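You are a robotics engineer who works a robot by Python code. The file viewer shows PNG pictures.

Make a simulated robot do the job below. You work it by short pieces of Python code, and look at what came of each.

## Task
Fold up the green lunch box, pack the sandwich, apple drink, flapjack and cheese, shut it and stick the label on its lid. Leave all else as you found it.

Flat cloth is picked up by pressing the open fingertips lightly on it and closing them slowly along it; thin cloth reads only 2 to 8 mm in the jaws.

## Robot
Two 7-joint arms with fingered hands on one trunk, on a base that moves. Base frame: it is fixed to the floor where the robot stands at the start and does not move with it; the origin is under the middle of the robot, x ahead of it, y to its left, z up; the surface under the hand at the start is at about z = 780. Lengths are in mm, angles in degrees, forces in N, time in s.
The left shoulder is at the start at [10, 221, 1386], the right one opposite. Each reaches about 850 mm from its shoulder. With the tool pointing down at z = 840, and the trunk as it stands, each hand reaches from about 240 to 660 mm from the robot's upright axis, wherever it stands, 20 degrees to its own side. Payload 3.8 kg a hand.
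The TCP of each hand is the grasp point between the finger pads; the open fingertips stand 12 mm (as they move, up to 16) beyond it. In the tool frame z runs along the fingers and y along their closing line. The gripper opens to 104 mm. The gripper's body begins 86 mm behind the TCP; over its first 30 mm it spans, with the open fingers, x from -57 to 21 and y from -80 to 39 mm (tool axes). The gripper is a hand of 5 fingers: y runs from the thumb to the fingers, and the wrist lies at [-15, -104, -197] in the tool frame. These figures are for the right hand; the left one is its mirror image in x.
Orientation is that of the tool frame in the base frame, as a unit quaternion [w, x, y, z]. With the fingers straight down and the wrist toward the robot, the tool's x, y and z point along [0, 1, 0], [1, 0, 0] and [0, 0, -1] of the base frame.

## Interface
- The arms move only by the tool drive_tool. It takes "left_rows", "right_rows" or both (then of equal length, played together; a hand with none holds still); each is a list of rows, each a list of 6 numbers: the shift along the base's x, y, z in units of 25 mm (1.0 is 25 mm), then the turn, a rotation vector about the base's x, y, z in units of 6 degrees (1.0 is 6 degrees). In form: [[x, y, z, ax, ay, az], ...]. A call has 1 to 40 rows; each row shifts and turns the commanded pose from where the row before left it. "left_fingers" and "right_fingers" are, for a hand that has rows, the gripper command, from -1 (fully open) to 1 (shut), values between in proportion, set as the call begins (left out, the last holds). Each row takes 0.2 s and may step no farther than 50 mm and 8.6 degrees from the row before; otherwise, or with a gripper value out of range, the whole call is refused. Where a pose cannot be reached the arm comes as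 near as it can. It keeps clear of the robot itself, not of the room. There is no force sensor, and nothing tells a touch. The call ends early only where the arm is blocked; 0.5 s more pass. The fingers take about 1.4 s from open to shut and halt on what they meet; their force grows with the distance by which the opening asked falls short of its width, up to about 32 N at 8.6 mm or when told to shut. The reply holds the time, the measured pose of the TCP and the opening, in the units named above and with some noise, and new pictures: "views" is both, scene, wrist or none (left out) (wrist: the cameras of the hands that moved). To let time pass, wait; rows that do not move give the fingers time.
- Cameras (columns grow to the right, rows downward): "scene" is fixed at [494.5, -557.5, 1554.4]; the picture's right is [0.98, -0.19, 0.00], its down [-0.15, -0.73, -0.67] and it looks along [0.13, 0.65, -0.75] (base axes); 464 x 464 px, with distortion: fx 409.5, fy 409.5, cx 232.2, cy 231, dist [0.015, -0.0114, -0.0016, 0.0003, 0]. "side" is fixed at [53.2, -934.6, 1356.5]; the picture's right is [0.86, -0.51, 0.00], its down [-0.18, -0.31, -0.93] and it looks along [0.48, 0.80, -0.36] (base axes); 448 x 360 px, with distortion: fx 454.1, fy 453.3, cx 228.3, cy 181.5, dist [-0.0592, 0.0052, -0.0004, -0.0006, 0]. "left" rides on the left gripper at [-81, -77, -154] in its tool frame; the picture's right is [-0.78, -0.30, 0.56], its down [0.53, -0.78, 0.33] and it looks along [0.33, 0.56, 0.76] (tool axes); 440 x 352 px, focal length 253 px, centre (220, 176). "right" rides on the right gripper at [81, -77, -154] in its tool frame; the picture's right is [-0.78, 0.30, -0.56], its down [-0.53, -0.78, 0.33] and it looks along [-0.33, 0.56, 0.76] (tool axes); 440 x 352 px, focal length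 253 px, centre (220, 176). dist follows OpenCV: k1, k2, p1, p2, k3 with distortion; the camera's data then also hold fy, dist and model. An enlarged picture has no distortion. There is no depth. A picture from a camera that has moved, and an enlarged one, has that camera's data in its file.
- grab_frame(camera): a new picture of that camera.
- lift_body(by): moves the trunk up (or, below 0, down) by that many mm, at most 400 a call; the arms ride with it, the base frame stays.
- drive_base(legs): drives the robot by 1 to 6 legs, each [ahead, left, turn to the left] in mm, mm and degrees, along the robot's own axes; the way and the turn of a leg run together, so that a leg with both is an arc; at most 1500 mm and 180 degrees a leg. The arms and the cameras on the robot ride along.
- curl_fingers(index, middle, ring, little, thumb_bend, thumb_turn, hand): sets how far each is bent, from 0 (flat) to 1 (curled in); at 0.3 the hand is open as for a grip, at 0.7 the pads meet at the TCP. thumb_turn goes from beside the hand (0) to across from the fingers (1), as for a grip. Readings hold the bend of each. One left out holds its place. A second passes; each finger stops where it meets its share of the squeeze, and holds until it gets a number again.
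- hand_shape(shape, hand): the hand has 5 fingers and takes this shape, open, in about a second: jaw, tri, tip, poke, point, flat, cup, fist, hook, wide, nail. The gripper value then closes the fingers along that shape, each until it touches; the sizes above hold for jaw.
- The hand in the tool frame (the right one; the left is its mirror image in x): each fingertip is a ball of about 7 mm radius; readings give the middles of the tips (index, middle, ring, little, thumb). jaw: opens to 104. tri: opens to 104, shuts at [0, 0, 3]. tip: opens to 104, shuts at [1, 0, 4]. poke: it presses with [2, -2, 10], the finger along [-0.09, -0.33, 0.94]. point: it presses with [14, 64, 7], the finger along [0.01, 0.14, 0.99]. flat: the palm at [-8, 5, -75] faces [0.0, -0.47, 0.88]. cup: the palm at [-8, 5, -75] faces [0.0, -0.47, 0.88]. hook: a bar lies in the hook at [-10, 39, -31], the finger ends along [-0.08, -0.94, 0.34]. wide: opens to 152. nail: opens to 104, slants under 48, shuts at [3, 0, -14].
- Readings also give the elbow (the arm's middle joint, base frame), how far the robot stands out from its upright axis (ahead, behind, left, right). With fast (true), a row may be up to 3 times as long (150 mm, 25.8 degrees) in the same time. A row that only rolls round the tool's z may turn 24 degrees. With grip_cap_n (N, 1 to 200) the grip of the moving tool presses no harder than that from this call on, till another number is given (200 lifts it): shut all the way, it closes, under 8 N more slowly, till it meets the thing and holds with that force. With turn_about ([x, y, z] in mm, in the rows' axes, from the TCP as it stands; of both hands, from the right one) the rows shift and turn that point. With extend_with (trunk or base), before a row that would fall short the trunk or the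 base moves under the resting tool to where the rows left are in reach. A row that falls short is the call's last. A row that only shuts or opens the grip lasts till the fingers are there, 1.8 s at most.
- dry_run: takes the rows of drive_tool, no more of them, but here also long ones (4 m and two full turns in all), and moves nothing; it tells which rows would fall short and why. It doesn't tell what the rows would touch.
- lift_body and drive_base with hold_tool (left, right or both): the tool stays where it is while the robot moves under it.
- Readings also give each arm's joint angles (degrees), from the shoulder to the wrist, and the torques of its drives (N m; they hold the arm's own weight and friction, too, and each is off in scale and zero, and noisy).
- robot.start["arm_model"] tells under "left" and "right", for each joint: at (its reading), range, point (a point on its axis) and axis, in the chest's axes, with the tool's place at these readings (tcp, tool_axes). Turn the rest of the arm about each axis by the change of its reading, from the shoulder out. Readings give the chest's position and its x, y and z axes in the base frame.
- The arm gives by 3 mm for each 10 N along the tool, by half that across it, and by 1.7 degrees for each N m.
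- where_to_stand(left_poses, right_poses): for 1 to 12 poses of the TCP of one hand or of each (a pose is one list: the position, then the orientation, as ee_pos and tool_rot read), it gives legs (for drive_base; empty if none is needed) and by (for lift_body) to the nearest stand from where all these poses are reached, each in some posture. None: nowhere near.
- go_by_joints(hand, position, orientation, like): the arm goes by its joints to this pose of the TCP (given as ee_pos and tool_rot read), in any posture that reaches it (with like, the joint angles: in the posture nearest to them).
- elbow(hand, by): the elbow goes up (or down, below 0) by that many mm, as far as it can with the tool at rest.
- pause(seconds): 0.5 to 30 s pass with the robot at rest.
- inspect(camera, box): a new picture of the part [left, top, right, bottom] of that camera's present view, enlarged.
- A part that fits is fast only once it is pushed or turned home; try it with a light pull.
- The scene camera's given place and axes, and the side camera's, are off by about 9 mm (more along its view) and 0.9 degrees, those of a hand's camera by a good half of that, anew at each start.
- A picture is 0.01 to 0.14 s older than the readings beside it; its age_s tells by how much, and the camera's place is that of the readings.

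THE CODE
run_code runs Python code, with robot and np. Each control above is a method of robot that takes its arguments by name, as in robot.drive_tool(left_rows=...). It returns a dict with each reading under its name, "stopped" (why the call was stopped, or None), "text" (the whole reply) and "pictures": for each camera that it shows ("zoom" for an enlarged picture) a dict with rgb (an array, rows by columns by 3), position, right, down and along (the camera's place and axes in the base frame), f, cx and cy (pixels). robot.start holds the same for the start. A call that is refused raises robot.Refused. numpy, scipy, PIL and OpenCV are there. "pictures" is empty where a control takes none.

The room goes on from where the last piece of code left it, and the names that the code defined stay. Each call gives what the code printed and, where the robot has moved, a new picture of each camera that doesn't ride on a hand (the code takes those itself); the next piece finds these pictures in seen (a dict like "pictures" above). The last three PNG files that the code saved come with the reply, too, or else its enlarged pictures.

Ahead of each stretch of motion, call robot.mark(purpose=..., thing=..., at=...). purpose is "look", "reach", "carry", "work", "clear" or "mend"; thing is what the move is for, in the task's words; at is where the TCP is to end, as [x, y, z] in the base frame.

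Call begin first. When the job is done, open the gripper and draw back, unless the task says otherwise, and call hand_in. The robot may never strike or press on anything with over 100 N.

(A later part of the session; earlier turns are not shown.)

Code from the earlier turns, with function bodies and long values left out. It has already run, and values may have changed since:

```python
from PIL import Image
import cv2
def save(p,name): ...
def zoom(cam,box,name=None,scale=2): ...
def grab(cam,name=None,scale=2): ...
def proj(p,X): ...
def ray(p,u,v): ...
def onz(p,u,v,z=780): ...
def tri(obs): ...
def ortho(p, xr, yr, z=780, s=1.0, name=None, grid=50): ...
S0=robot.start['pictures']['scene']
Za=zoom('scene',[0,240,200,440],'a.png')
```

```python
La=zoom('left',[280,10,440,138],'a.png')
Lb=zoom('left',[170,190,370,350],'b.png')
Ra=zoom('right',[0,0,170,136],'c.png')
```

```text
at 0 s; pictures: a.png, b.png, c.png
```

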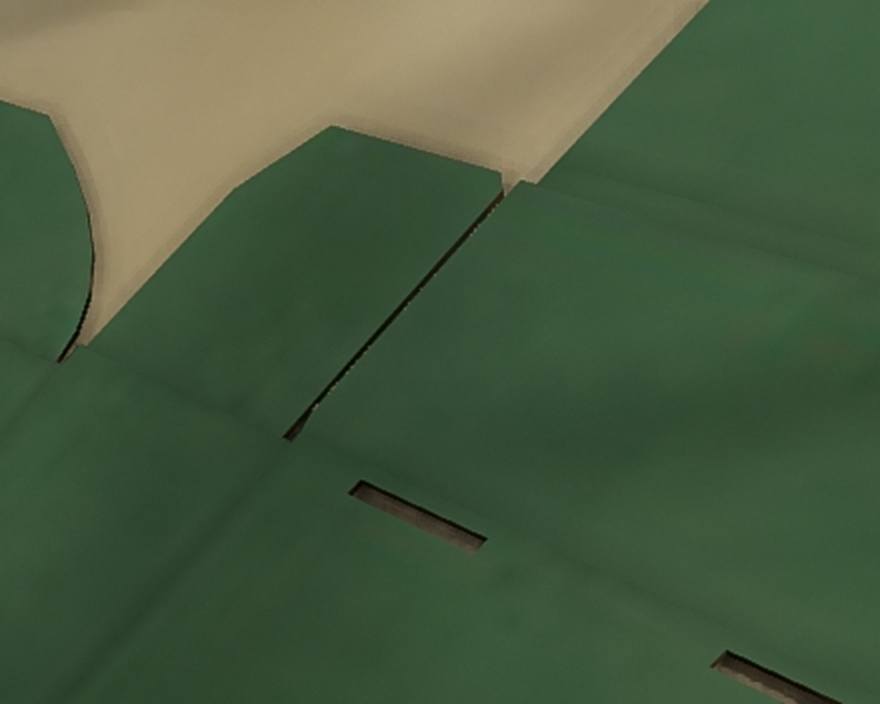

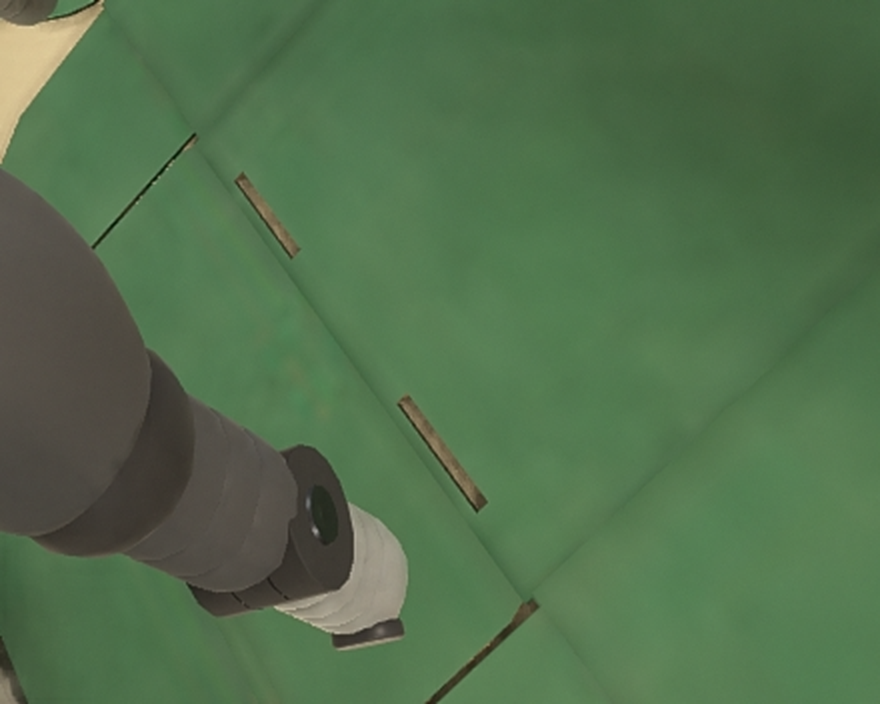

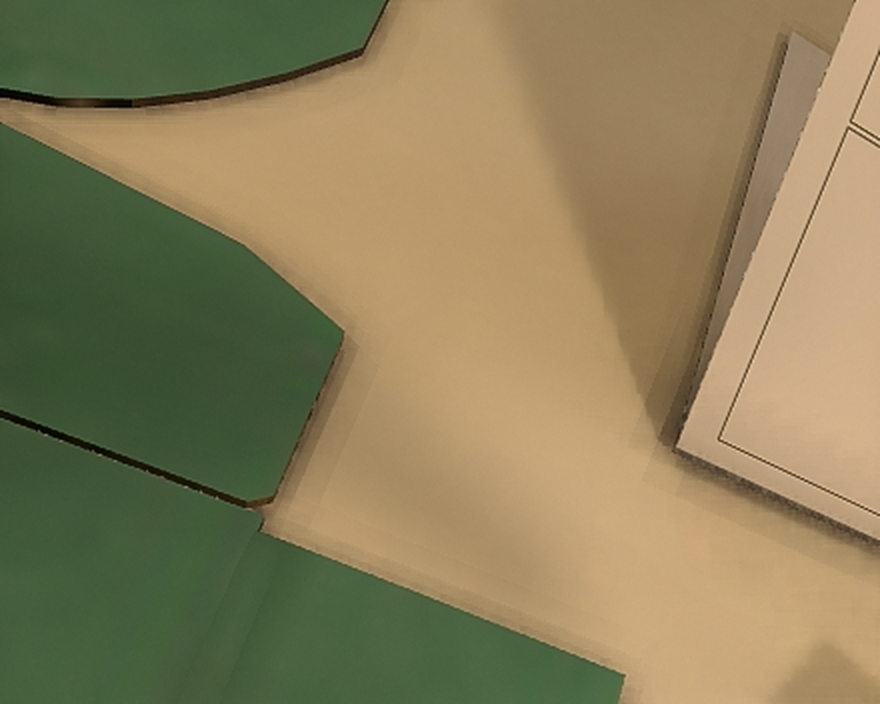

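```python
Rb=zoom('right',[0,180,215,352],'a.png')
Sa=zoom('scene',[200,170,330,300],'b.png')
Sb=zoom('scene',[120,200,260,340],'c.png')
Sc=zoom('scene',[85,120,205,240])
Sd=zoom('scene',[240,85,360,205])
Le=zoom('left',[150,0,290,100])
```

```text
at 0 s; pictures: a.png, b.png, c.png
```

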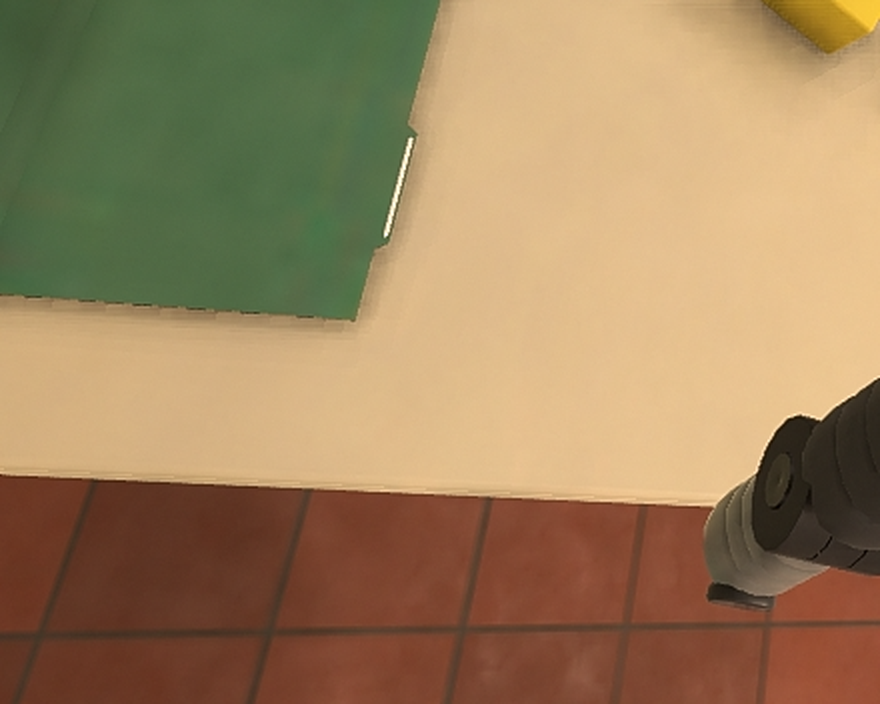

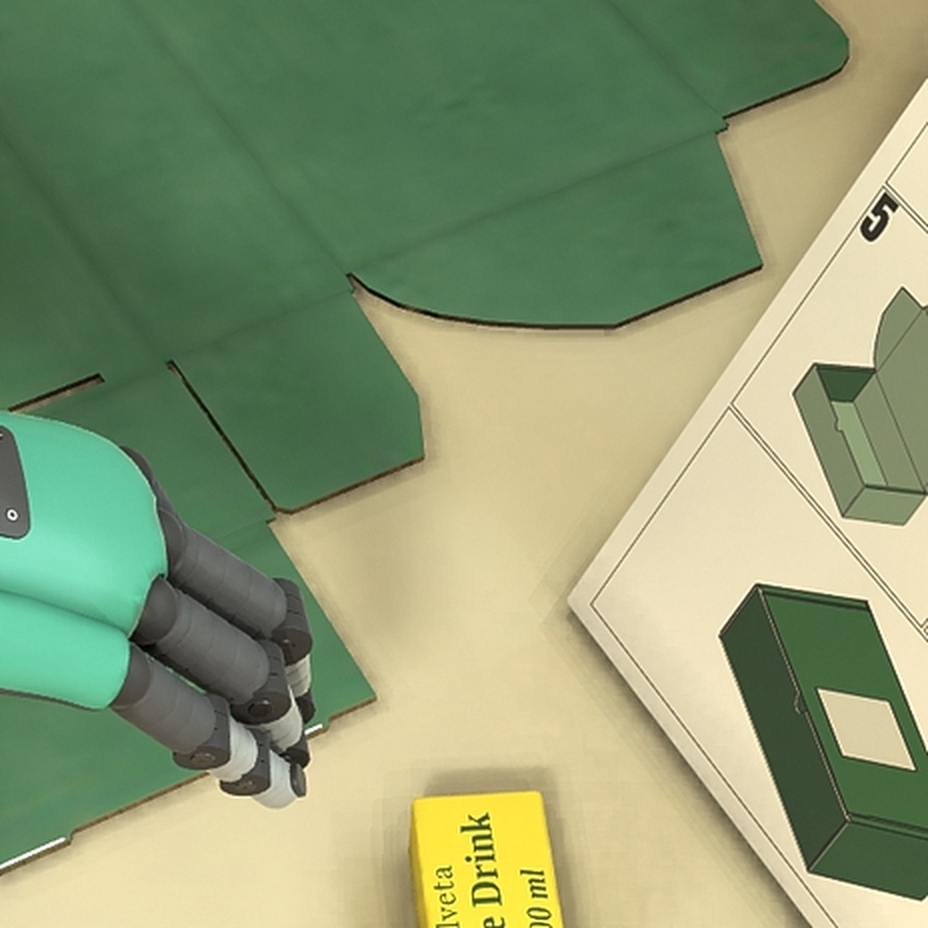

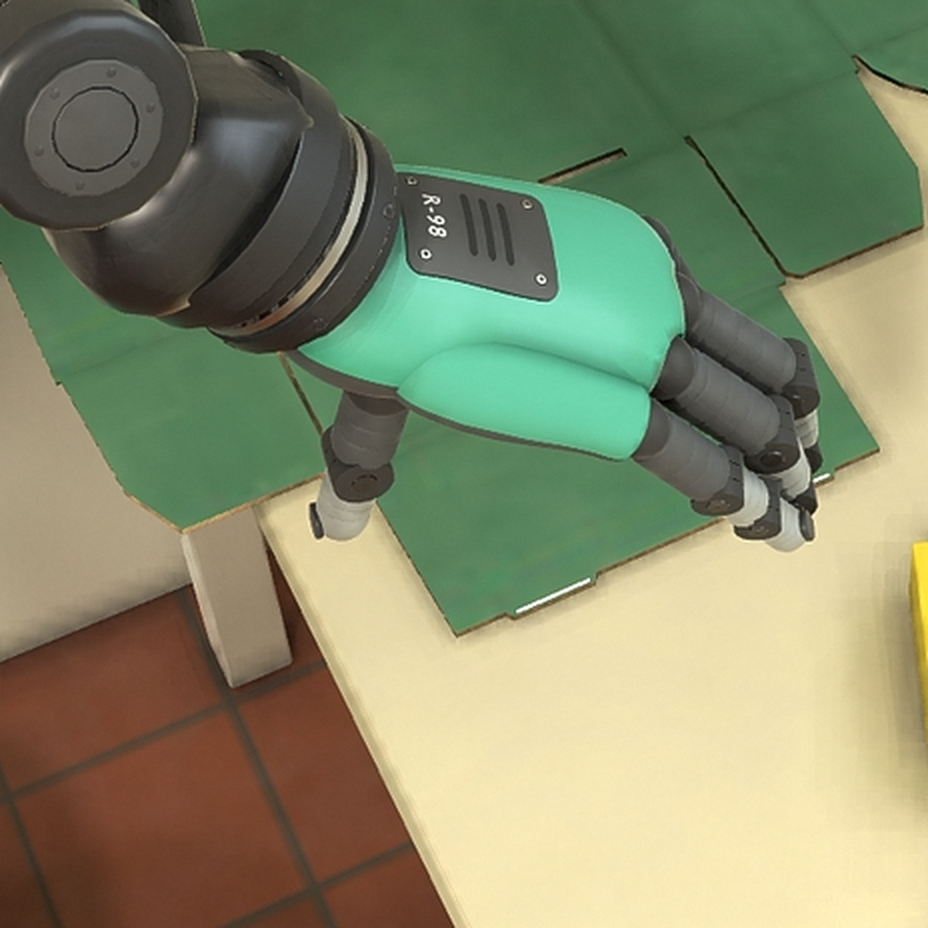

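```python
from scipy.spatial.transform import Rotation as Rot
from scipy.optimize import least_squares
def q2R(q): return Rot.from_quat([q[1],q[2],q[3],q[0]]).as_matrix()
def R2q(R):
    q=Rot.from_matrix(R).as_quat(); return [q[3],q[0],q[1],q[2]]
def corr(p,c):
    # c: 6-vector, shift and turn in camera axes
    M=np.stack([p['right'],p['down'],p['along']],1)
    U,_,Vt=np.linalg.svd(M); M=U@Vt
    M2=M@Rot.from_rotvec(np.radians(c[3:])).as_matrix()
    q=dict(p); q['position']=p['position']+M@c[:3]; q['right'],q['down'],q['along']=M2.T
    return q
camof={'Z':'side','S':'scene','L':'left','R':'right'}
obs0={
'P1':[('Zb',415,318),('Lb',534,602),('Sc',305,474)],
'P2':[('Zb',757,196),('Lb',196,136),('Sc',756,326)],
'P3':[('Zb',822,522),('Zc',153,378)],
'P4':[('Zc',502,219),('La',288,439),('Sa',170,363),('Sb',688,138)],
'P5':[('Zc',484,523),('Rb',356,321),('Sb',456,634)],
'P6':[('Zc',801,354),('Ra',625,675),('Sa',376,698),('Sb',879,449)],
'P7':[('Zc',752,232),('La',331,126),('Ra',344,331),('Sa',424,457)],
'P8':[('La',49,116),('Ra',361,48),('Sa',617,323),('Le',872,195)],
'P9':[('Le',729,149),('Sa',762,265),('Z2',810,407)],
'P10':[('Le',527,307),('Sa',728,127),('Sd',480,794)],
'P11':[('La',59,361),('Sa',348,274),('Zc',626,153)],
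'P12':[('Zc',170,515),('Sb',185,528),('Zb',841,659)],
'P14':[('Lb',241,177),('Sc',699,355),('Zb',716,216)],
'P15':[('Lb',296,254),('Sc',612,382),('Zb',652,238)],
}
st=robot.start
def tipw(s,h,i): return np.array(s[h+'_ee_pos'])+q2R(s[h+'_tool_rot'])@np.array(s[h+'_fingertips'][i])
known=[(tipw(st,'right',4),[('Z1',432,556),('Sb',341,518),('Rb',760,543)]),(tipw(st,'left',4),[('Sc',232,163),('Lb',355,580)]),
       (tipw(st,'right',3),[('Z2',590,380),('Sa',277,784)]),(tipw(st,'right',2),[('Z2',524,497)]),(tipw(st,'right',1),[('Z2',428,480)]),(tipw(st,'left',0),[('Sc',608,131)])]
names=list(obs0); cams=['scene','side','left','right']
G=globals()
def res(x):
    C={c:x[6*i:6*i+6] for i,c in enumerate(cams)}; zt=x[24]; out=[]
    for j,n in enumerate(names):
        X=np.r_[x[25+2*j:27+2*j],zt]
        for im,u,v in obs0[n]:
            p=corr(G[im],C[camof[im[0]]]); d=(X-p['position'])@p['along']
            out+=list((proj(p,X)[0]-[u/2,v/2])*d/p['f']/0.6)
    for X,o in known:
        for im,u,v in o:
            p=corr(G[im],C[camof[im[0]]]); d=(X-p['position'])@p['along']
            out+=list((proj(p,X)[0]-[u/2,v/2])*d/p['f']/1.2)
    for c in cams:
        s=(6,0.6) if c in('scene','side') else (3.5,0.35)
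        out+=list(C[c][:3]/s[0])+list(C[c][3:]/s[1])
    out.append((zt-783)/5)
    return np.array(out)
x0=np.zeros(25+2*len(names)); x0[24]=783
for j,n in enumerate(names):
    im,u,v=obs0[n][0]; x0[25+2*j:27+2*j]=onz(G[im],u/2,v/2,783)[:2]
sol=least_squares(res,x0); x=sol.x
CAL={c:x[6*i:6*i+6] for i,c in enumerate(cams)}
np.set_printoptions(precision=1,suppress=True,linewidth=160)
print(CAL,x[24],np.sqrt(np.mean(sol.fun**2)))
PT={n:x[25+2*j:27+2*j] for j,n in enumerate(names)}; print(PT)
print(sol.fun)
```

```text
{'scene': array([ 1.3, -1.8,  2.7, -0.7, -0.4, -0.3]), 'side': array([ 2.2, -1. , -0.1,  0.3,  0.4, -0.1]), 'left': array([ 0.1, -5.5,  1. , -0.2, -0.1,  0.4]), 'right': array([ 1.6, -2.6,  4. ,  0.1,  0.3,  0.3])} 780.4103534591418 0.4895670128039899
{'P1': array([359.8, 343.7]), 'P2': array([528.8, 396. ]), 'P3': array([436.9,  91.8]), 'P4': array([606.3, 145.3]), 'P5': array([492.2, -60.5]), 'P6': array([646.7, -12.9]), 'P7': array([685.9,  84.9]), 'P8': array([768.7, 132.9]), 'P9': array([829.7, 152. ]), 'P10': array([839.3, 226.3]), 'P11': array([679.2, 175.9]), 'P12': array([405.7,  -1.3]), 'P14': array([505.6, 383.9]), 'P15': array([472.4, 374.2])}
[-0.4  0.3 -0.3  0.1  0.6  0.4 -0.3  0.3 -0.4 -0.1  0.2  0.5  0.1  0.4 -0.1 -0.4  0.2 -0.4  0.3 -0.9 -0.3 -0.5 -0.4 -0.4  0.   0.9 -0.1 -0.3 -0.  -0.2  0.1
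  0.5  0.   0.2 -0.  -0.3  0.1 -0.2  0.3 -0.8  0.4  0.3 -0.1  0.5  0.2 -0.5 -0.5  0.2  0.3 -0.4 -0.2  1.2  0.   0.3 -0.2  0.6  0.1  0.3  0.3  0.5  0.2 -0.5
 -0.2 -0.1 -0.  -0.5  0.2 -0.2  1.2  0.4 -1.4 -0.4  0.7 -0.4 -0.5  0.2 -0.3 -0.3  0.2  0.2 -0.5 -0.2  0.7 -0.3 -0.1  0.  -0.2  0.   0.3  0.1 -0.6  0.2  0.7
 -0.7 -0.1 -0.2 -0.3 -0.6  0.3 -0.7  0.2  0.4 -0.   1.  -0.3  0.2  0.3 -0.9  0.1  0.4  0.2 -0.3  0.4 -1.1 -0.6 -0.6  0.4 -0.2 -0.   0.5  0.7 -0.2  0.  -1.6
  0.3 -0.6 -0.2  1.   0.5 -0.7  1.1  0.2  0.8  1.  -0.5]
at 0 s; pictures: none, as the robot has not moved
```

```python
def zoom(cam,box,name=None,scale=2):
    r=robot.inspect(camera=cam,box=box); p=corr(r['pictures']['zoom'],CAL[cam]); p['cam']=cam
    if name:
        im=Image.fromarray(np.asarray(p['rgb']).astype(np.uint8))
        im=im.resize((im.width*scale,im.height*scale),Image.LANCZOS); im.save(name)
    return p
def grab(cam,name=None,scale=2):
    r=robot.grab_frame(camera=cam); p=corr(r['pictures'][cam],CAL[cam]); p['cam']=cam
    if name:
        im=Image.fromarray(np.asarray(p['rgb']).astype(np.uint8))
        im=im.resize((im.width*scale,im.height*scale),Image.LANCZOS); im.save(name)
    return p
# work frame W: origin at first floor centre, u to the back, v to the left, z as base
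TH=np.radians(17.2); O=np.array([483.0,244.2,0]); RW=Rot.from_euler('z',TH).as_matrix()
def W(p): return O+np.asarray(p,float)@RW.T
def toW(X): return (np.asarray(X,float)-O)@RW
def orthoW(ps,ur,vr,z=780.5,s=1.0,name=None,grid=50):
    if isinstance(ps,dict): ps=[ps]
    us=np.arange(ur[1],ur[0],-1/s); vs=np.arange(vr[1],vr[0],-1/s)
    V,U=np.meshgrid(vs,us); P=W(np.stack([U.ravel(),V.ravel(),np.full(U.size,z)],1))
    im=np.zeros(U.shape+(3,),np.uint8)
    for p in ps:
        uv=proj(p,P).astype(np.float32); h,w=p['rgb'].shape[:2]
        a=uv[:,0].reshape(U.shape); b=uv[:,1].reshape(U.shape)
        t=cv2.remap(np.asarray(p['rgb']).astype(np.uint8),a-0.5,b-0.5,cv2.INTER_CUBIC)
        m=(a>2)&(a<w-2)&(b>2)&(b<h-2); im[m]=t[m]
    if grid:
        for x in range(int(np.ceil(ur[0]/grid))*grid,int(ur[1]),grid):
            r_=int(round((ur[1]-x)*s)); cv2.putText(im,str(x),(2,r_-2),0,0.4,(255,0,255),1)
            for y in range(int(np.ceil(vr[0]/grid))*grid,int(vr[1]),grid):
                c=int(round((vr[1]-y)*s)); cv2.drawMarker(im,(c,r_),(255,0,255),cv2.MARKER_CROSS,5,1)
        for y in range(int(np.ceil(vr[0]/grid))*grid,int(vr[1]),grid):
            c=int(round((vr[1]-y)*s)); cv2.putText(im,str(y),(c-10,12),0,0.4,(255,0,255),1)
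    if name: Image.fromarray(im).save(name)
    return im
for n in PT: print(n,toW(np.r_[PT[n],0])[:2])
ps=[grab('scene')]+[zoom('scene',[a,b,a+120,b+120]) for a in (80,180,260) for b in (85,185,285)]
orthoW(ps,(-250,650),(-650,350),s=1.0,name='a.png')
orthoW(ps,(-200,420),(-320,320),s=1.6,name='b.png')
print('wall',toW(onz(corr(Za,CAL['scene']),688/2,226/2,0)),toW(onz(corr(Za,CAL['scene']),380/2,352/2,0)))
print('robot',toW([0,0,0]))
```

```text
P1 [-88.3 131.5]
P2 [ 88.7 131.5]
P3 [ -89.1 -131.9]
P4 [  88.6 -131. ]
P5 [ -81.3 -293.8]
P6 [  80.4 -294.1]
P7 [ 146.7 -212.1]
P8 [ 240.1 -190.8]
P9 [ 304.  -190.6]
P10 [ 335.1 -122.5]
P11 [ 167.2 -123.3]
P12 [-146.4 -211.6]
P14 [ 62.9 126.8]
P15 [ 28.4 127.4]
wall [-82.2 301.9   0. ] [-379.9  305.2    0. ]
robot [-533.6  -90.5    0. ]
at 0 s; pictures: a.png, b.png
```

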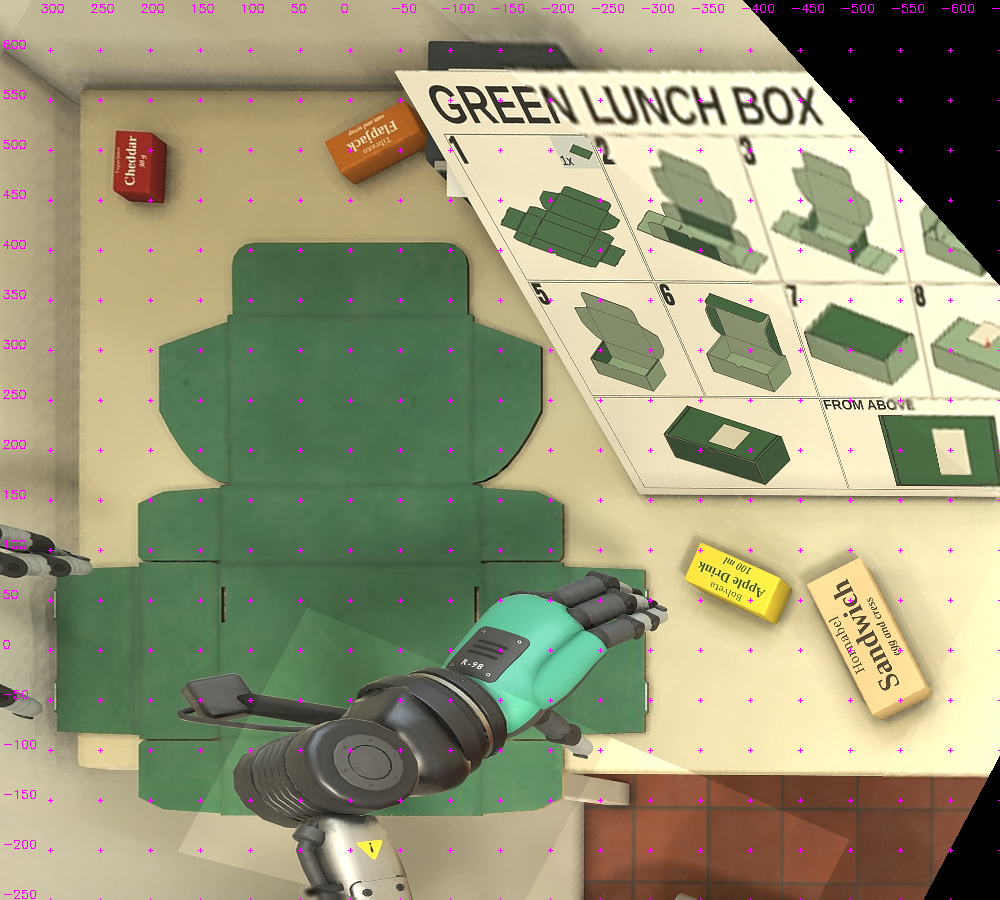

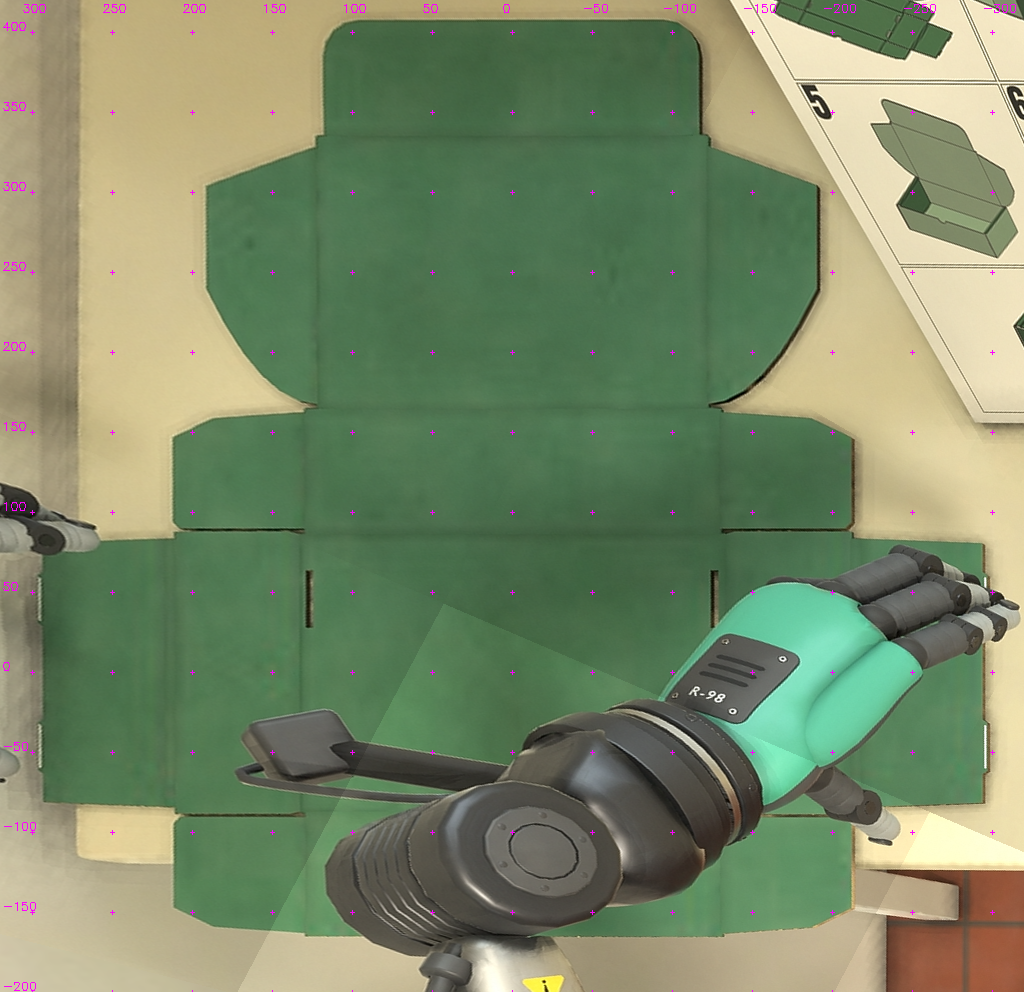

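```python
A1=zoom('side',[245,115,448,295],'a.png')
A2=zoom('scene',[225,255,385,415],'b.png')
A3=zoom('side',[235,220,335,305],'c.png')
r=robot.dry_run(right_rows=[[2,0,0,0,0,0]]*8); print(r['text']); print(r.keys())
import inspect as _i
print([m for m in dir(robot) if not m.startswith('_')])
```

```text
right hand would fall short: row 4, 5, 6, 7, 8 (row 4: the arm is stretched; short by 49.0 mm and 0.0 degrees; no clear posture reaches the last pose from here; it does with the base 200.0 mm ahead and 0.0 to the left and the trunk moved by -300.0; with extend_with the robot looks for a place from which the rows are in reach)
right fingertips at the last pose, as now bent (base frame): [[983.0, -108.0, 932.0], [984.0, -125.0, 931.0], [984.0, -142.0, 935.0], [982.0, -157.0, 954.0], [866.0, -114.0, 933.0]]
dict_keys(['stopped', 'text', 'right hand would fall short', 'right fingertips at the last pose, as now bent (base frame)', 'pictures'])
['Refused', 'start']
at 0 s; pictures: scene, side, a.png, b.png, c.png
```

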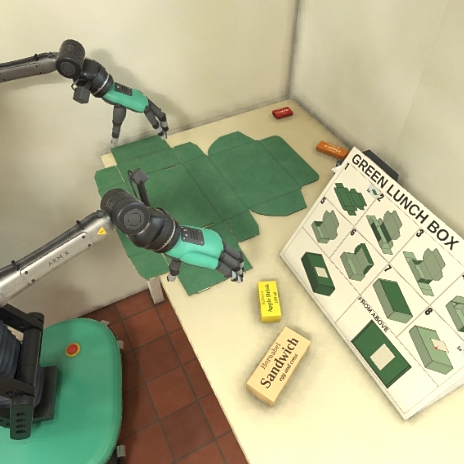

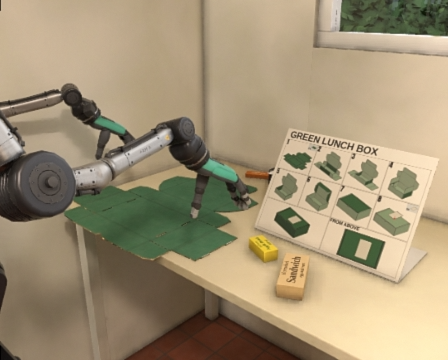

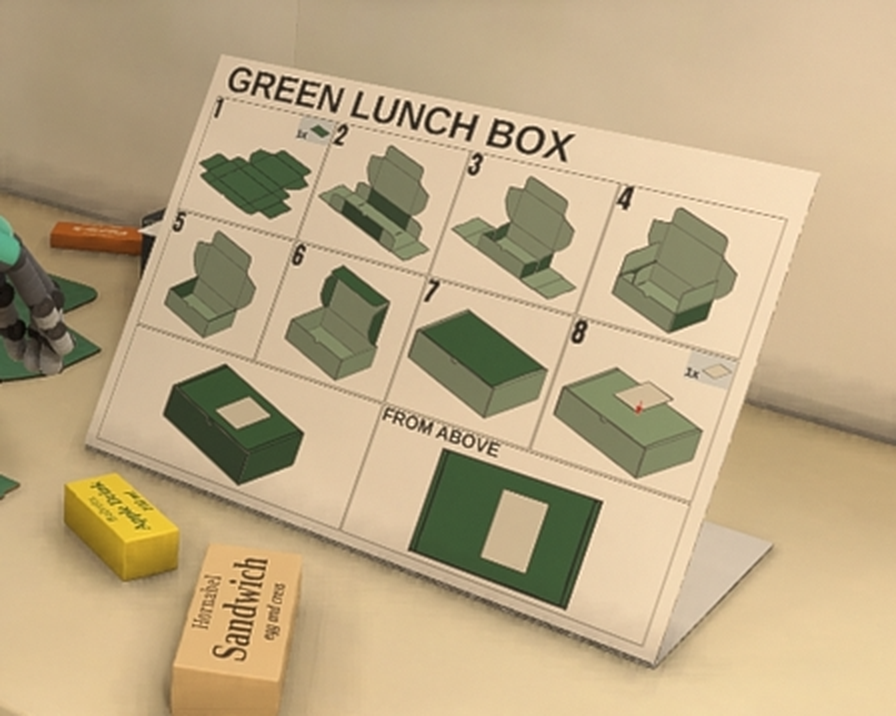

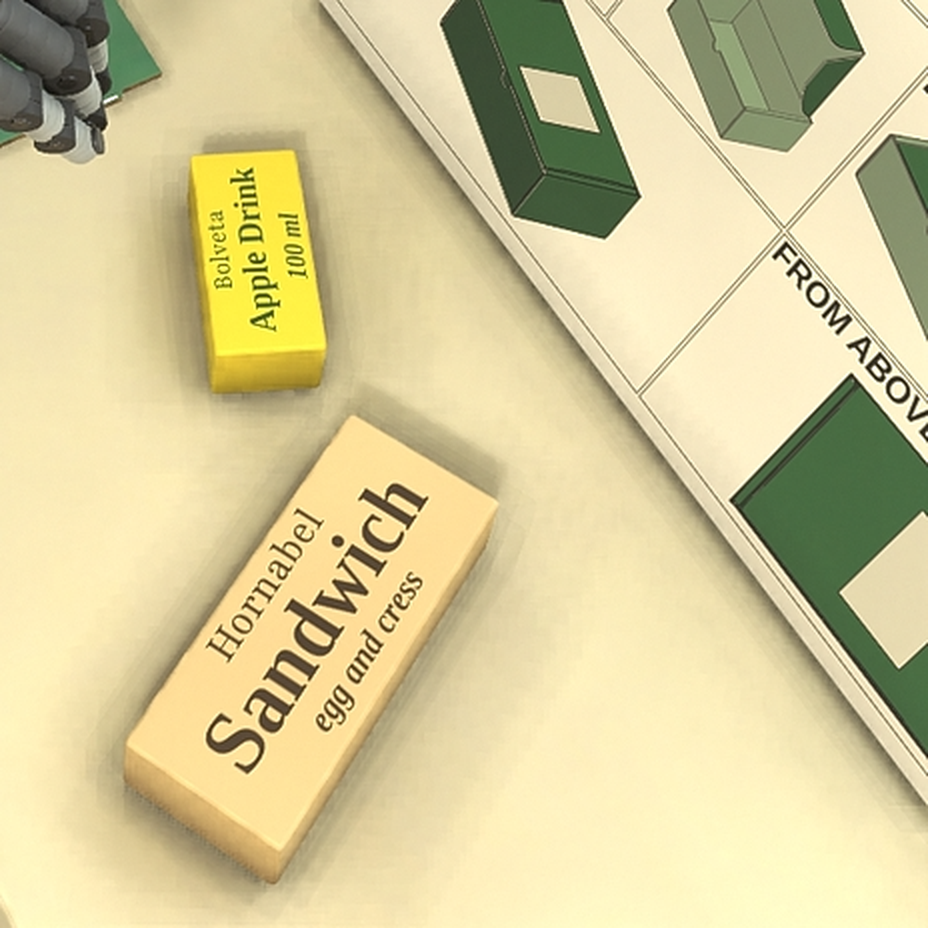

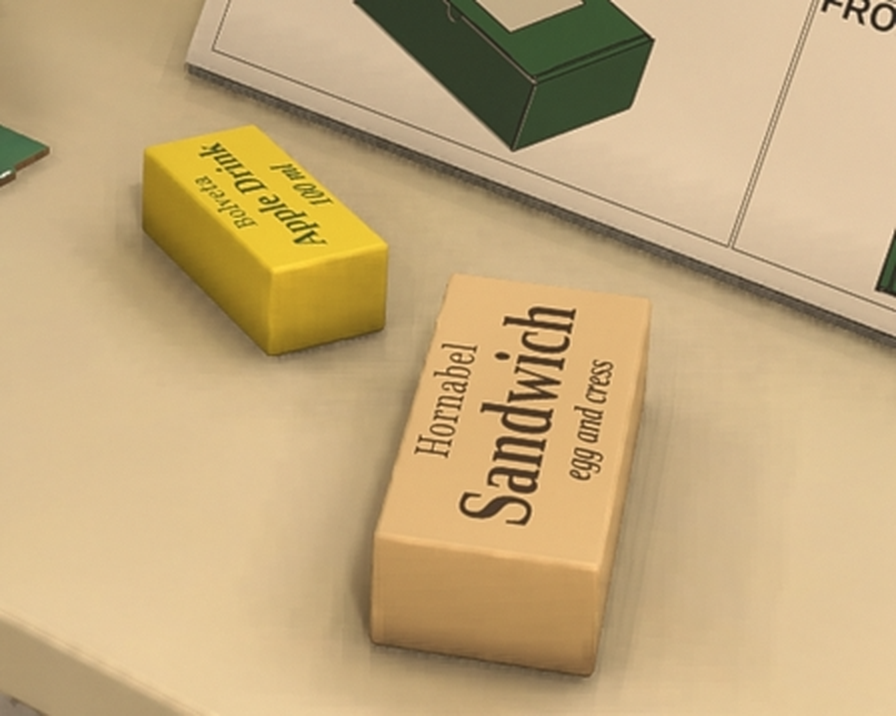

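```python
def T2(*o):
    X,e=tri([(p,u/2,v/2) for p,u,v in o]); return toW(X),np.round(e,1)
def Z2W(p,u,v,z): return toW(onz(p,u/2,v/2,z))
print('drink'); 
for a,b in [((189,155),(143,150)),((297,150),(254,125)),((327,348),(388,244)),((214,355),(270,269)),((213,392),(271,356))]: print(T2((A2,*a),(A3,*b)))
print('sandwich')
for a,b in [((352,414),(453,273)),((499,502),(651,298)),((279,851),(598,568)),((126,745),(374,534)),((273,884),(593,678))]: print(T2((A2,*a),(A3,*b)))
Se=zoom('scene',[300,120,400,220]); Zd=zoom('side',[200,140,300,220]); Sd=zoom('scene',[240,85,360,205]); Le=zoom('left',[150,0,290,100])
print('card top left',T2((Se,501,243),(A1,221,54)))
print('label corner',T2((Se,291,454),(Zd,606,297)))
print('flapjack',T2((Se,200,191),(Zd,420,275),(Le,66,457)),T2((Se,150,240),(Zd,405,302),(Le,126,450)), T2((Se,405,342),(Le,201,253)), T2((Se,451,283),(Le,144,267)))
print('disp bottom',Z2W(Le,425,199,777.5),Z2W(Le,292,138,777.5))
print('cheese',[Z2W(Sd,*a,795) for a in [(249,197),(370,166),(410,205),(287,240)]],Z2W(Sd,288,265,777.5))
```

```text
drink
(array([  60.6, -348.5,  807. ]), array([0.5, 0.5]))
(array([  97.4, -364.5,  806.7]), array([0.4, 0.4]))
(array([  61.8, -441.5,  808. ]), array([0.3, 0.3]))
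(array([  24.8, -425.9,  809.4]), array([0.2, 0.2]))
(array([  27. , -425.3,  779.3]), array([0.2, 0.2]))
sandwich
(array([  54.2, -469.3,  812.2]), array([0.1, 0.1]))
(array([  79.9, -519.8,  812.5]), array([0., 0.]))
(array([ -45. , -582.4,  812.9]), array([0., 0.]))
(array([ -70.5, -532.1,  813. ]), array([0.4, 0.4]))
(array([ -43.8, -582.1,  779.3]), array([0.4, 0.4]))
card top left (array([ 305.5, -290.7, 1044. ]), array([0.3, 0.3]))
label corner (array([ 390.6, -159.8,  852.6]), array([0.3, 0.3]))
flapjack (array([495.4,  12.6, 793.1]), array([0.8, 0.8, 0.5])) (array([464.1,  -3.9, 793.4]), array([2.1, 0.1, 2.1])) (array([506.6, -81.5, 793.3]), array([0.2, 0.2])) (array([537.4, -65.4, 793.7]), array([0.4, 0.4]))
disp bottom [ 428.5 -142.   777.5] [ 535.4 -143.1  777.5]
cheese [array([448. , 219.7, 795. ]), array([506.5, 215.5, 795. ]), array([505.2, 182.4, 795. ]), array([445.2, 184.8, 795. ])] [451.1 190.7 777.5]
at 0 s; pictures: 049_zoom.png, 050_zoom.png, 051_zoom.png
```

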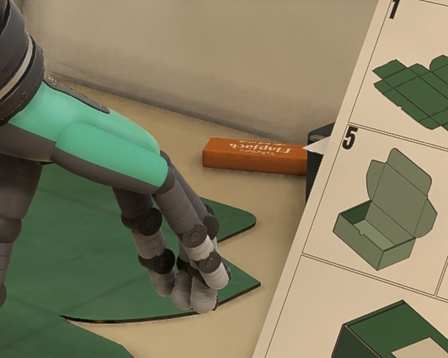

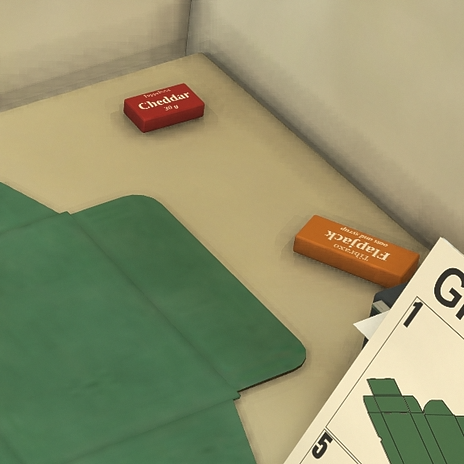

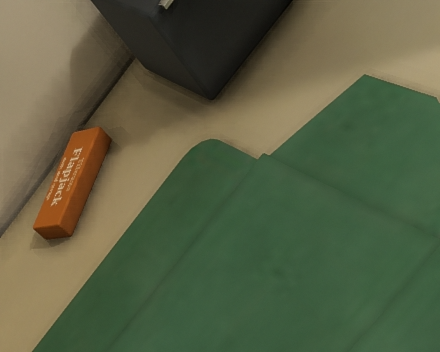

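```python
AM=robot.start['arm_model']
def fk(h,q,full=False):
    m=AM[h]; R=np.eye(3); t=np.zeros(3); pts=[]
    for i in range(7):
        a=np.array(m['axis'][i]); a=a/np.linalg.norm(a); p=np.array(m['point'][i])
        pts.append(R@p+t)
        Ri=Rot.from_rotvec(a*np.radians(q[i]-m['at'][i])).as_matrix()
        t=R@(p-Ri@p)+t; R=R@Ri
    P=R@np.array(m['tcp'])+t; Rt=R@np.array(m['tool_axes']).T
    return (P,Rt,np.array(pts)) if full else (P,Rt)
RDOWN=np.array([[0,1,0],[1,0,0],[0,0,-1.]]).T
def ori(psi=0,pitch=0,roll=0):
    # tool frame in W: psi = direction of tool y from +u to +v; pitch>0 tips tool z toward its y; roll>0 tips tool z to the left of y
    return Rot.from_euler('z',psi,degrees=True).as_matrix()@Rot.from_euler('x',roll,degrees=True).as_matrix()@Rot.from_euler('y',-pitch,degrees=True).as_matrix()@RDOWN
def ik(h,Pw,Rw,chestP,chestR,q0=None,wreg=0.02):
    P=chestR.T@(W(Pw)-chestP); R=chestR.T@RW@Rw
    lo,hi=np.array(AM[h]['range']).T
    qn=np.array([0,22,0,100,0,-60,0.]) if q0 is None else np.array(q0,float)
    wv=np.array([.5,2,.7,.5,.3,.3,.1])
    def f(q):
        p,r=fk(h,q); return np.r_[p-P,Rot.from_matrix(r@R.T).as_rotvec()*200,wreg*wv*(q-qn)]
    s=least_squares(f,np.clip(qn,lo+1,hi-1),bounds=(lo,hi))
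    pts=fk(h,s.x,True)[2]
    return s.x,np.linalg.norm(s.fun[:6]),toW(pts@chestR.T+chestP)
def chest(u0,v0,hd,dz):
    R=Rot.from_euler('z',np.radians(hd)+TH).as_matrix(); return W([u0,v0,0])+R@np.array([-30,0,1385+dz]),R
def tcp_for(tipW,R,tipT): return np.array(tipW,float)-R@np.array(tipT,float)
FT=[5,105,-22]
uc,vc=-88,-50
poses=[('left','hold0',[-30,70,791],ori(0)),('left','hold1',[uc-30,vc+70,791],ori(0,13)),
('right','spat0',tcp_for([uc+160,vc-235,790],ori(75),FT),ori(75)),('right','spat1',tcp_for([uc+165,vc-115,790],ori(75),FT),ori(75)),
('right','spat2',tcp_for([uc+60,vc-115,840],ori(85),FT),ori(85)),
('right','front0',tcp_for([uc-180,vc-80,755],ori(35),FT),ori(35)),('right','front1',tcp_for([uc-60,vc-80,840],ori(35),FT),ori(35)),
('right','side',[uc,vc-134,830],ori(90)),('right','side0',tcp_for([uc-70,vc-200,760],ori(45),FT),ori(45))]
for stand in [(-520,-200,0,-150),(-520,-260,12,-150),(-540,-260,12,-200)]:
    print(stand); cp,cr=chest(*stand)
    for h,n,P,R in poses:
        q,e,pts=ik(h,P,R,cp,cr); print('  ',n,np.round(q),round(e,1),'elbow',np.round(pts[3]),'j6',np.round(pts[5]))
def pose7(P,R): return list(np.round(W(P),1))+list(np.round(R2q(RW@R),4))
r=robot.where_to_stand(left_poses=[pose7(P,R) for h,n,P,R in poses if h=='left'],right_poses=[pose7(P,R) for h,n,P,R in poses if h=='right']); print(r['text'])
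print(robot.grab_frame(camera='left').keys())
```

```text
(-520, -200, 0, -150)
   hold0 [  4.  21.  -6.  97.  16. -62.  10.] 0.0 elbow [-461.  123.  965.] j6 [-134.   85.  988.]
   hold1 [-21.  22.  -8. 118.  -2. -46.  24.] 0.0 elbow [-581.  124.  970.] j6 [-264.   35.  960.]
   spat0 [ 48.  11. -14.  30.  56. -72. -88.] 0.0 elbow [-276. -469. 1065.] j6 [  37. -492.  965.]
   spat1 [ 51.   2. -26.  27.  59. -64. -78.] 0.0 elbow [-266. -417. 1072.] j6 [  42. -372.  965.]
   spat2 [ 32.  14. -27.  73.  59. -80. -65.] 0.0 elbow [-338. -481. 1005.] j6 [ -26. -375. 1015.]
   front0 [-35.  19. -42. 122. -18. -48.  14.] 0.0 elbow [-653. -500.  991.] j6 [-428. -267.  930.]
   front1 [-10.  18. -41. 126.   1. -70.  11.] 0.0 elbow [-537. -495.  953.] j6 [-308. -267. 1015.]
   side [ 29.  13. -38.  84.  57. -78. -55.] 0.0 elbow [-348. -467.  995.] j6 [ -73. -288. 1027.]
   side0 [-25.  21. -13. 118.  31. -55. -30.] 0.0 elbow [-600. -522.  975.] j6 [-292. -412.  935.]
(-520, -260, 12, -150)
   hold0 [ 18.  19. -15.  83.  23. -59.  -1.] 0.0 elbow [-463.   69.  980.] j6 [-134.   85.  988.]
   hold1 [ -9.  21. -11. 109.  13. -45.   7.] 0.0 elbow [-593.   53.  960.] j6 [-264.   35.  960.]
   spat0 [ 29.  19.  -7.  59.  55. -74. -73.] 0.0 elbow [-287. -529. 1008.] j6 [  37. -492.  965.]
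   spat1 [ 37.  12. -24.  52.  56. -64. -62.] 0.0 elbow [-262. -484. 1023.] j6 [  42. -372.  965.]
   spat2 [ 22.  18. -20.  84.  54. -79. -56.] 0.0 elbow [-318. -524.  986.] j6 [ -26. -375. 1015.]
   front0 [-28.  17. -50. 118. -32. -56.  36.] 0.0 elbow [-566. -562.  974.] j6 [-428. -267.  930.]
   front1 [ -8.  18. -44. 125.  -9. -73.  26.] 0.0 elbow [-470. -546.  951.] j6 [-308. -267. 1015.]
   side [ 24.  15. -32.  90.  52. -76. -46.] 0.0 elbow [-316. -506.  984.] j6 [ -73. -288. 1027.]
   side0 [-31.  22. -15. 122.  17. -50. -12.] 0.0 elbow [-560. -597.  986.] j6 [-292. -412.  935.]
(-540, -260, 12, -200)
   hold0 [ 24.  19. -15.  84.  24. -66.   0.] 0.0 elbow [-460.   74.  942.] j6 [-134.   85.  988.]
   hold1 [ -4.  21. -11. 113.  15. -54.   7.] 0.0 elbow [-589.   58.  910.] j6 [-264.   35.  960.]
   spat0 [ 34.  19.  -6.  60.  54. -80. -69.] 0.0 elbow [-290. -527.  972.] j6 [  37. -492.  965.]
   spat1 [ 42.  13. -23.  54.  55. -69. -59.] 0.0 elbow [-267. -484.  988.] j6 [  42. -372.  965.]
   spat2 [ 28.  18. -19.  85.  55. -84. -53.] 0.0 elbow [-315. -520.  950.] j6 [ -26. -375. 1015.]
   front0 [-25.  18. -51. 126. -27. -65.  31.] 0.0 elbow [-573. -562.  920.] j6 [-428. -267.  930.]
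   front1 [ -1.  18. -44. 129.  -3. -82.  25.] 0.0 elbow [-454. -539.  901.] j6 [-308. -267. 1015.]
   side [ 30.  15. -31.  91.  54. -81. -43.] 0.0 elbow [-312. -501.  949.] j6 [ -73. -288. 1027.]
   side0 [-28.  22. -12. 129.  19. -59. -12.] 0.0 elbow [-565. -596.  931.] j6 [-292. -412.  935.]
legs: [[0.0, -150.0, 0.0], [0.0, 0.0, 30.0]]
by: -200.0
dict_keys(['stopped', 'text', 'taken', 'pictures'])
at 0 s; pictures: scene, side
```

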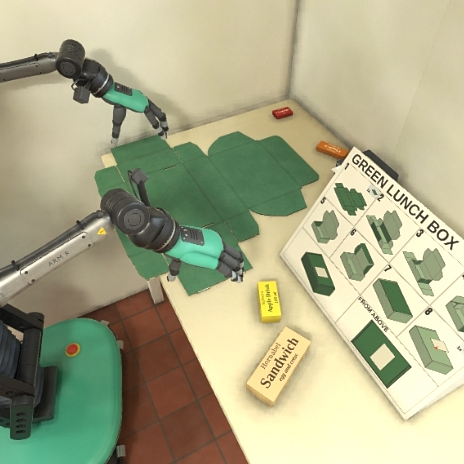

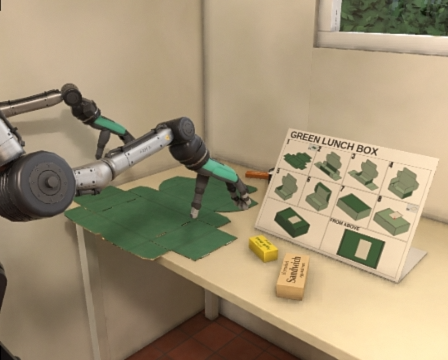

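```python
from scipy.spatial.transform import Slerp
from scipy.interpolate import PchipInterpolator
CMD={}; LAST={}
def meas(r,h): return toW(r[h+'_ee_pos']), RW.T@q2R(np.array(r[h+'_tool_rot']))
def sync(r,hands=('left','right')):
    for h in hands: CMD[h]=meas(r,h)
def tipsW(h,r=None):
    r=r or LAST; P,R=meas(r,h); return P+np.array(r[h+'_fingertips'])@R.T
def report(r,hands=('left','right'),tips=False):
    LAST.update({k:v for k,v in r.items() if k!='pictures'})
    if r.get('stopped'): print('STOPPED:',r['stopped'])
    for h in hands:
        P,R=meas(LAST,h); s=f"{h}: P {P}"
        if h in CMD: s+=f" dev {P-CMD[h][0]} rot {np.degrees(Rot.from_matrix(R@CMD[h][1].T).as_rotvec())}"
        print(s,'w',LAST[h+'_width'],'elbow',np.round(toW(LAST[h+'_elbow'])),'q',np.round(LAST[h+'_joint angles']))
        if tips: print('   tips',tipsW(h).tolist().__repr__() if False else np.round(tipsW(h),1).tolist(),'bend',LAST[h+'_bend'])
def sample(start,wps,v,w,n=None,ease=True,smooth=True):
    Ps=[np.array(start[0],float)]; Rs=[start[1]]; T=[0.]
    for wp in wps:
        P=np.array(wp[0],float); R=wp[1] if wp[1] is not None else Rs[-1]; vv=wp[2] if len(wp)>2 else v
        c=max(np.linalg.norm(P-Ps[-1])/vv,np.degrees(Rot.from_matrix(R@Rs[-1].T).magnitude())/w,1e-3)
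        Ps.append(P); Rs.append(R); T.append(T[-1]+c)
    T=np.array(T); tot=T[-1]
    N=n or max(1,int(np.ceil(tot+(1.5 if ease and tot>1.5 else 0))))
    wt=np.ones(N)
    if ease and N>=4: wt[0]=wt[-1]=0.45; wt[1]=wt[-2]=0.85
    ts=np.clip(np.cumsum(wt)/wt.sum()*tot,0,tot)
    Pn=PchipInterpolator(T,np.array(Ps))(ts) if smooth and len(Ps)>2 else np.stack([np.interp(ts,T,np.array(Ps)[:,i]) for i in range(3)],1)
    Rn=Slerp(T,Rot.from_matrix(np.array(Rs)))(ts).as_matrix()
    return list(zip(Pn,Rn))
def torows(start,seq):
    rows=[]; P0,R0=start
    for P,R in seq:
        rows.append([float(a) for a in np.r_[RW@(P-P0)/25,RW@np.degrees(Rot.from_matrix(R@R0.T).as_rotvec())/6]]); P0,R0=P,R
    return rows
def plan(L=None,R=None,v=30,w=6,smooth=True,ease=True,same=True):
    W_={h:x for h,x in (('left',L),('right',R)) if x}
    seq={h:sample(CMD[h],x,v,w,smooth=smooth,ease=ease) for h,x in W_.items()}
    N=max(len(s) for s in seq.values())
    if same: seq={h:sample(CMD[h],x,v,w,n=N,smooth=smooth,ease=ease) for h,x in W_.items()}
    else: seq={h:s+[s[-1]]*(N-len(s)) for h,s in seq.items()}
    return seq
def play(seq,lf=None,rf=None,dry=False,tips=False,quiet=False,**kw):
    N=len(next(iter(seq.values())))
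    if dry:
        a={h+'_rows':torows(CMD[h],s[::-1][::int(np.ceil(N/40))][::-1]) for h,s in seq.items()}
        r=robot.dry_run(**a); print(N,'rows;',' | '.join(l for l in r['text'].split('\n') if 'fingertips' not in l)); return r
    for i in range(0,N,40):
        a={h+'_rows':torows(CMD[h],s[i:i+40]) for h,s in seq.items()}
        if lf is not None and i==0: a['left_fingers']=float(lf)
        if rf is not None and i==0: a['right_fingers']=float(rf)
        r=robot.drive_tool(**a,**kw)
        for h,s in seq.items(): CMD[h]=s[i:i+40][-1]
        if r.get('stopped') or 'short' in r['text']:
            print('!!',r['text'][:500]); report(r,list(seq),tips); sync(r,list(seq)); raise RuntimeError('move stopped')
    if quiet: LAST.update({k:v for k,v in r.items() if k!='pictures'})
    else: report(r,list(seq),tips)
    return r
def move(L=None,R=None,v=30,w=6,smooth=True,ease=True,same=True,**kw): return play(plan(L,R,v,w,smooth,ease,same),**kw)
def mark(p,t,P): robot.mark(purpose=p,thing=t,at=[float(round(a,1)) for a in W(P)])
def baseW(r=None):
    x,y,hd=(r or LAST)['robot x, y, heading']; return np.r_[toW([x,y,0])[:2],hd-np.degrees(TH)]
def leg_to(u,v,hd):
    b=baseW(); d=np.array([u-b[0],v-b[1]]); th=np.radians(hd-b[2]); a=np.radians(b[2])+th/2
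    k=1 if abs(th)<1e-6 else (th/2)/np.sin(th/2)
    return [float(k*(d[0]*np.cos(a)+d[1]*np.sin(a))),float(k*(-d[0]*np.sin(a)+d[1]*np.cos(a))),float(hd-b[2])]
LAST.update({k:v for k,v in robot.start.items() if k!='pictures'})
lg=leg_to(-540,-260,12); print(lg)
mark('reach','green lunch box',[-184,122,952])
r=robot.drive_base(legs=[lg]); sync(r); report(r); print(baseW())
r=robot.lift_body(by=-170,hold_tool='both'); report(r); sync(r); print(r['text'])
```

```text
[0.8078550997233291, -172.26552356653923, 29.4]
left: P [-184.2  122.9  952.2] dev [0. 0. 0.] rot [0. 0. 0.] w 103.8 elbow [-617.   78. 1122.] q [ -9.  25.   1. 110.  20. -63.   9.]
right: P [  -5.3 -260.9  934.8] dev [0. 0. 0.] rot [0. 0. 0.] w 103.6 elbow [-361. -504. 1123.] q [ 19.  14. -30.  87.   2. -64.  32.]
[-537.3 -258.3   12. ]
left: P [-182.   121.6  954.4] dev [ 2.2 -1.2  2.2] rot [ 0.2 -0.1 -0.1] w 103.8 elbow [-559.  129.  967.] q [  4.  32.   9. 131.  31. -92.  14.]
right: P [  -2.7 -262.7  937. ] dev [ 2.6 -1.8  2.2] rot [ 0.2 -0.  -0.2] w 103.6 elbow [-306. -493.  969.] q [ 30.  14. -25. 110.   8. -93.  28.]
clock: 5.1
left_ee_pos: [273.2, 306.6, 954.4]
left_tool_rot: [0.0, 0.508, 0.862, 0.001]
left_width: 103.8
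left_shape: jaw
left_bend: [0.3, 0.3, 0.3, 0.3, 0.3, 0.97]
left_fingertips: [[-6.5, 58.3, 3.3], [11.5, 58.6, 4.9], [27.9, 60.1, 0.6], [43.5, 57.3, -19.5], [-0.3, -58.9, 2.2]]
left_joint angles: [4.0, 31.9, 9.4, 131.2, 30.9, -92.4, 14.1]
left_joint torques: [5.66, 3.59, 3.08, 3.82, -0.26, 0.69, -0.05]
left_elbow: [-89.4, 201.9, 967.0]
right_ee_pos: [558.1, -7.6, 937.0]
right_tool_rot: [0.0, 0.508, 0.862, 0.001]
right_width: 103.6
right_shape: jaw
right_bend: [0.3, 0.3, 0.3, 0.3, 0.3, 0.97]
right_fingertips: [[6.2, 57.9, 3.1], [-10.8, 59.1, 3.5], [-28.1, 58.8, 0.2], [-43.4, 57.0, -18.7], [-0.2, -59.1, 2.7]]
right_joint angles: [30.3, 14.1, -25.1, 109.7, 7.7, -93.4, 28.1]
right_joint torques: [11.58, -0.16, 2.68, 6.09, -0.28, 0.77, 0.0]
right_elbow: [336.4, -317.7, 968.7]
trunk travel left (down, up): [-286.0, 170.0]
robot x, y, heading: [46.1, -161.4, 29.1]
stands out: [602.0, 360.0, 451.0, 346.0]
chest position: [37.4, -166.6, 1215.0]
chest axes: [[0.8717, 0.4839, -0.0781], [-0.4853, 0.8743, -0.0001], [0.0683, 0.038, 0.9969]]
at 5 s; pictures: scene, side
```

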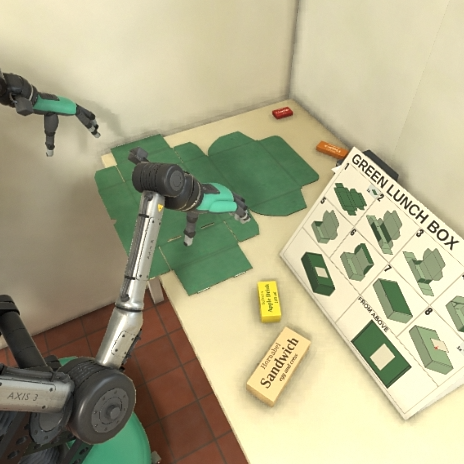

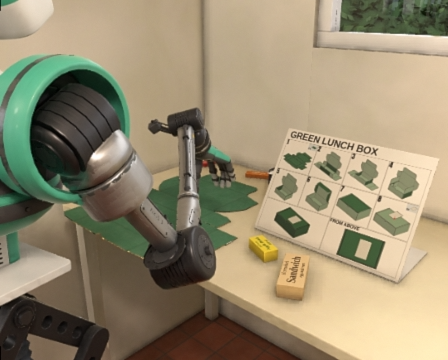

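```python
mark('reach','green lunch box',[-27,60,812])
r=robot.hand_shape(shape='flat',hand='right'); report(r,['right'],tips=True); print(r['right_fingertips'])
FT=np.array(r['right_fingertips'])
Rsp=ori(78)
Pr=tcp_for([75,-290,850],Rsp,FT[1])
seq=plan(L=[([-70,75,880],ori(3)),([-27,60,812],ori(0))],R=[(Pr,Rsp)])
play(seq,dry=True)
print(Pr)
```

```text
right: P [  -2.5 -263.2  935.8] dev [ 0.2 -0.5 -1.2] rot [0. 0. 0.] w 0.0 elbow [-306. -496.  965.] q [ 30.  14. -25. 110.   8. -93.  28.]
   tips [[88.2, -233.1, 958.1], [99.3, -252.3, 952.0], [97.1, -274.8, 955.6], [77.8, -300.5, 967.7], [37.0, -205.3, 979.5]] bend [0.0, 0.03, 0.02, 0.05, 0.73, 0.17]
[[11.0, 95.0, -22.1], [-10.1, 102.0, -16.0], [-31.6, 95.2, -19.7], [-52.9, 71.1, -31.8], [48.7, 50.6, -43.6]]
13 rows; every row is in reach
[  43.9 -387.7  834. ]
at 6 s; pictures: scene, side
```

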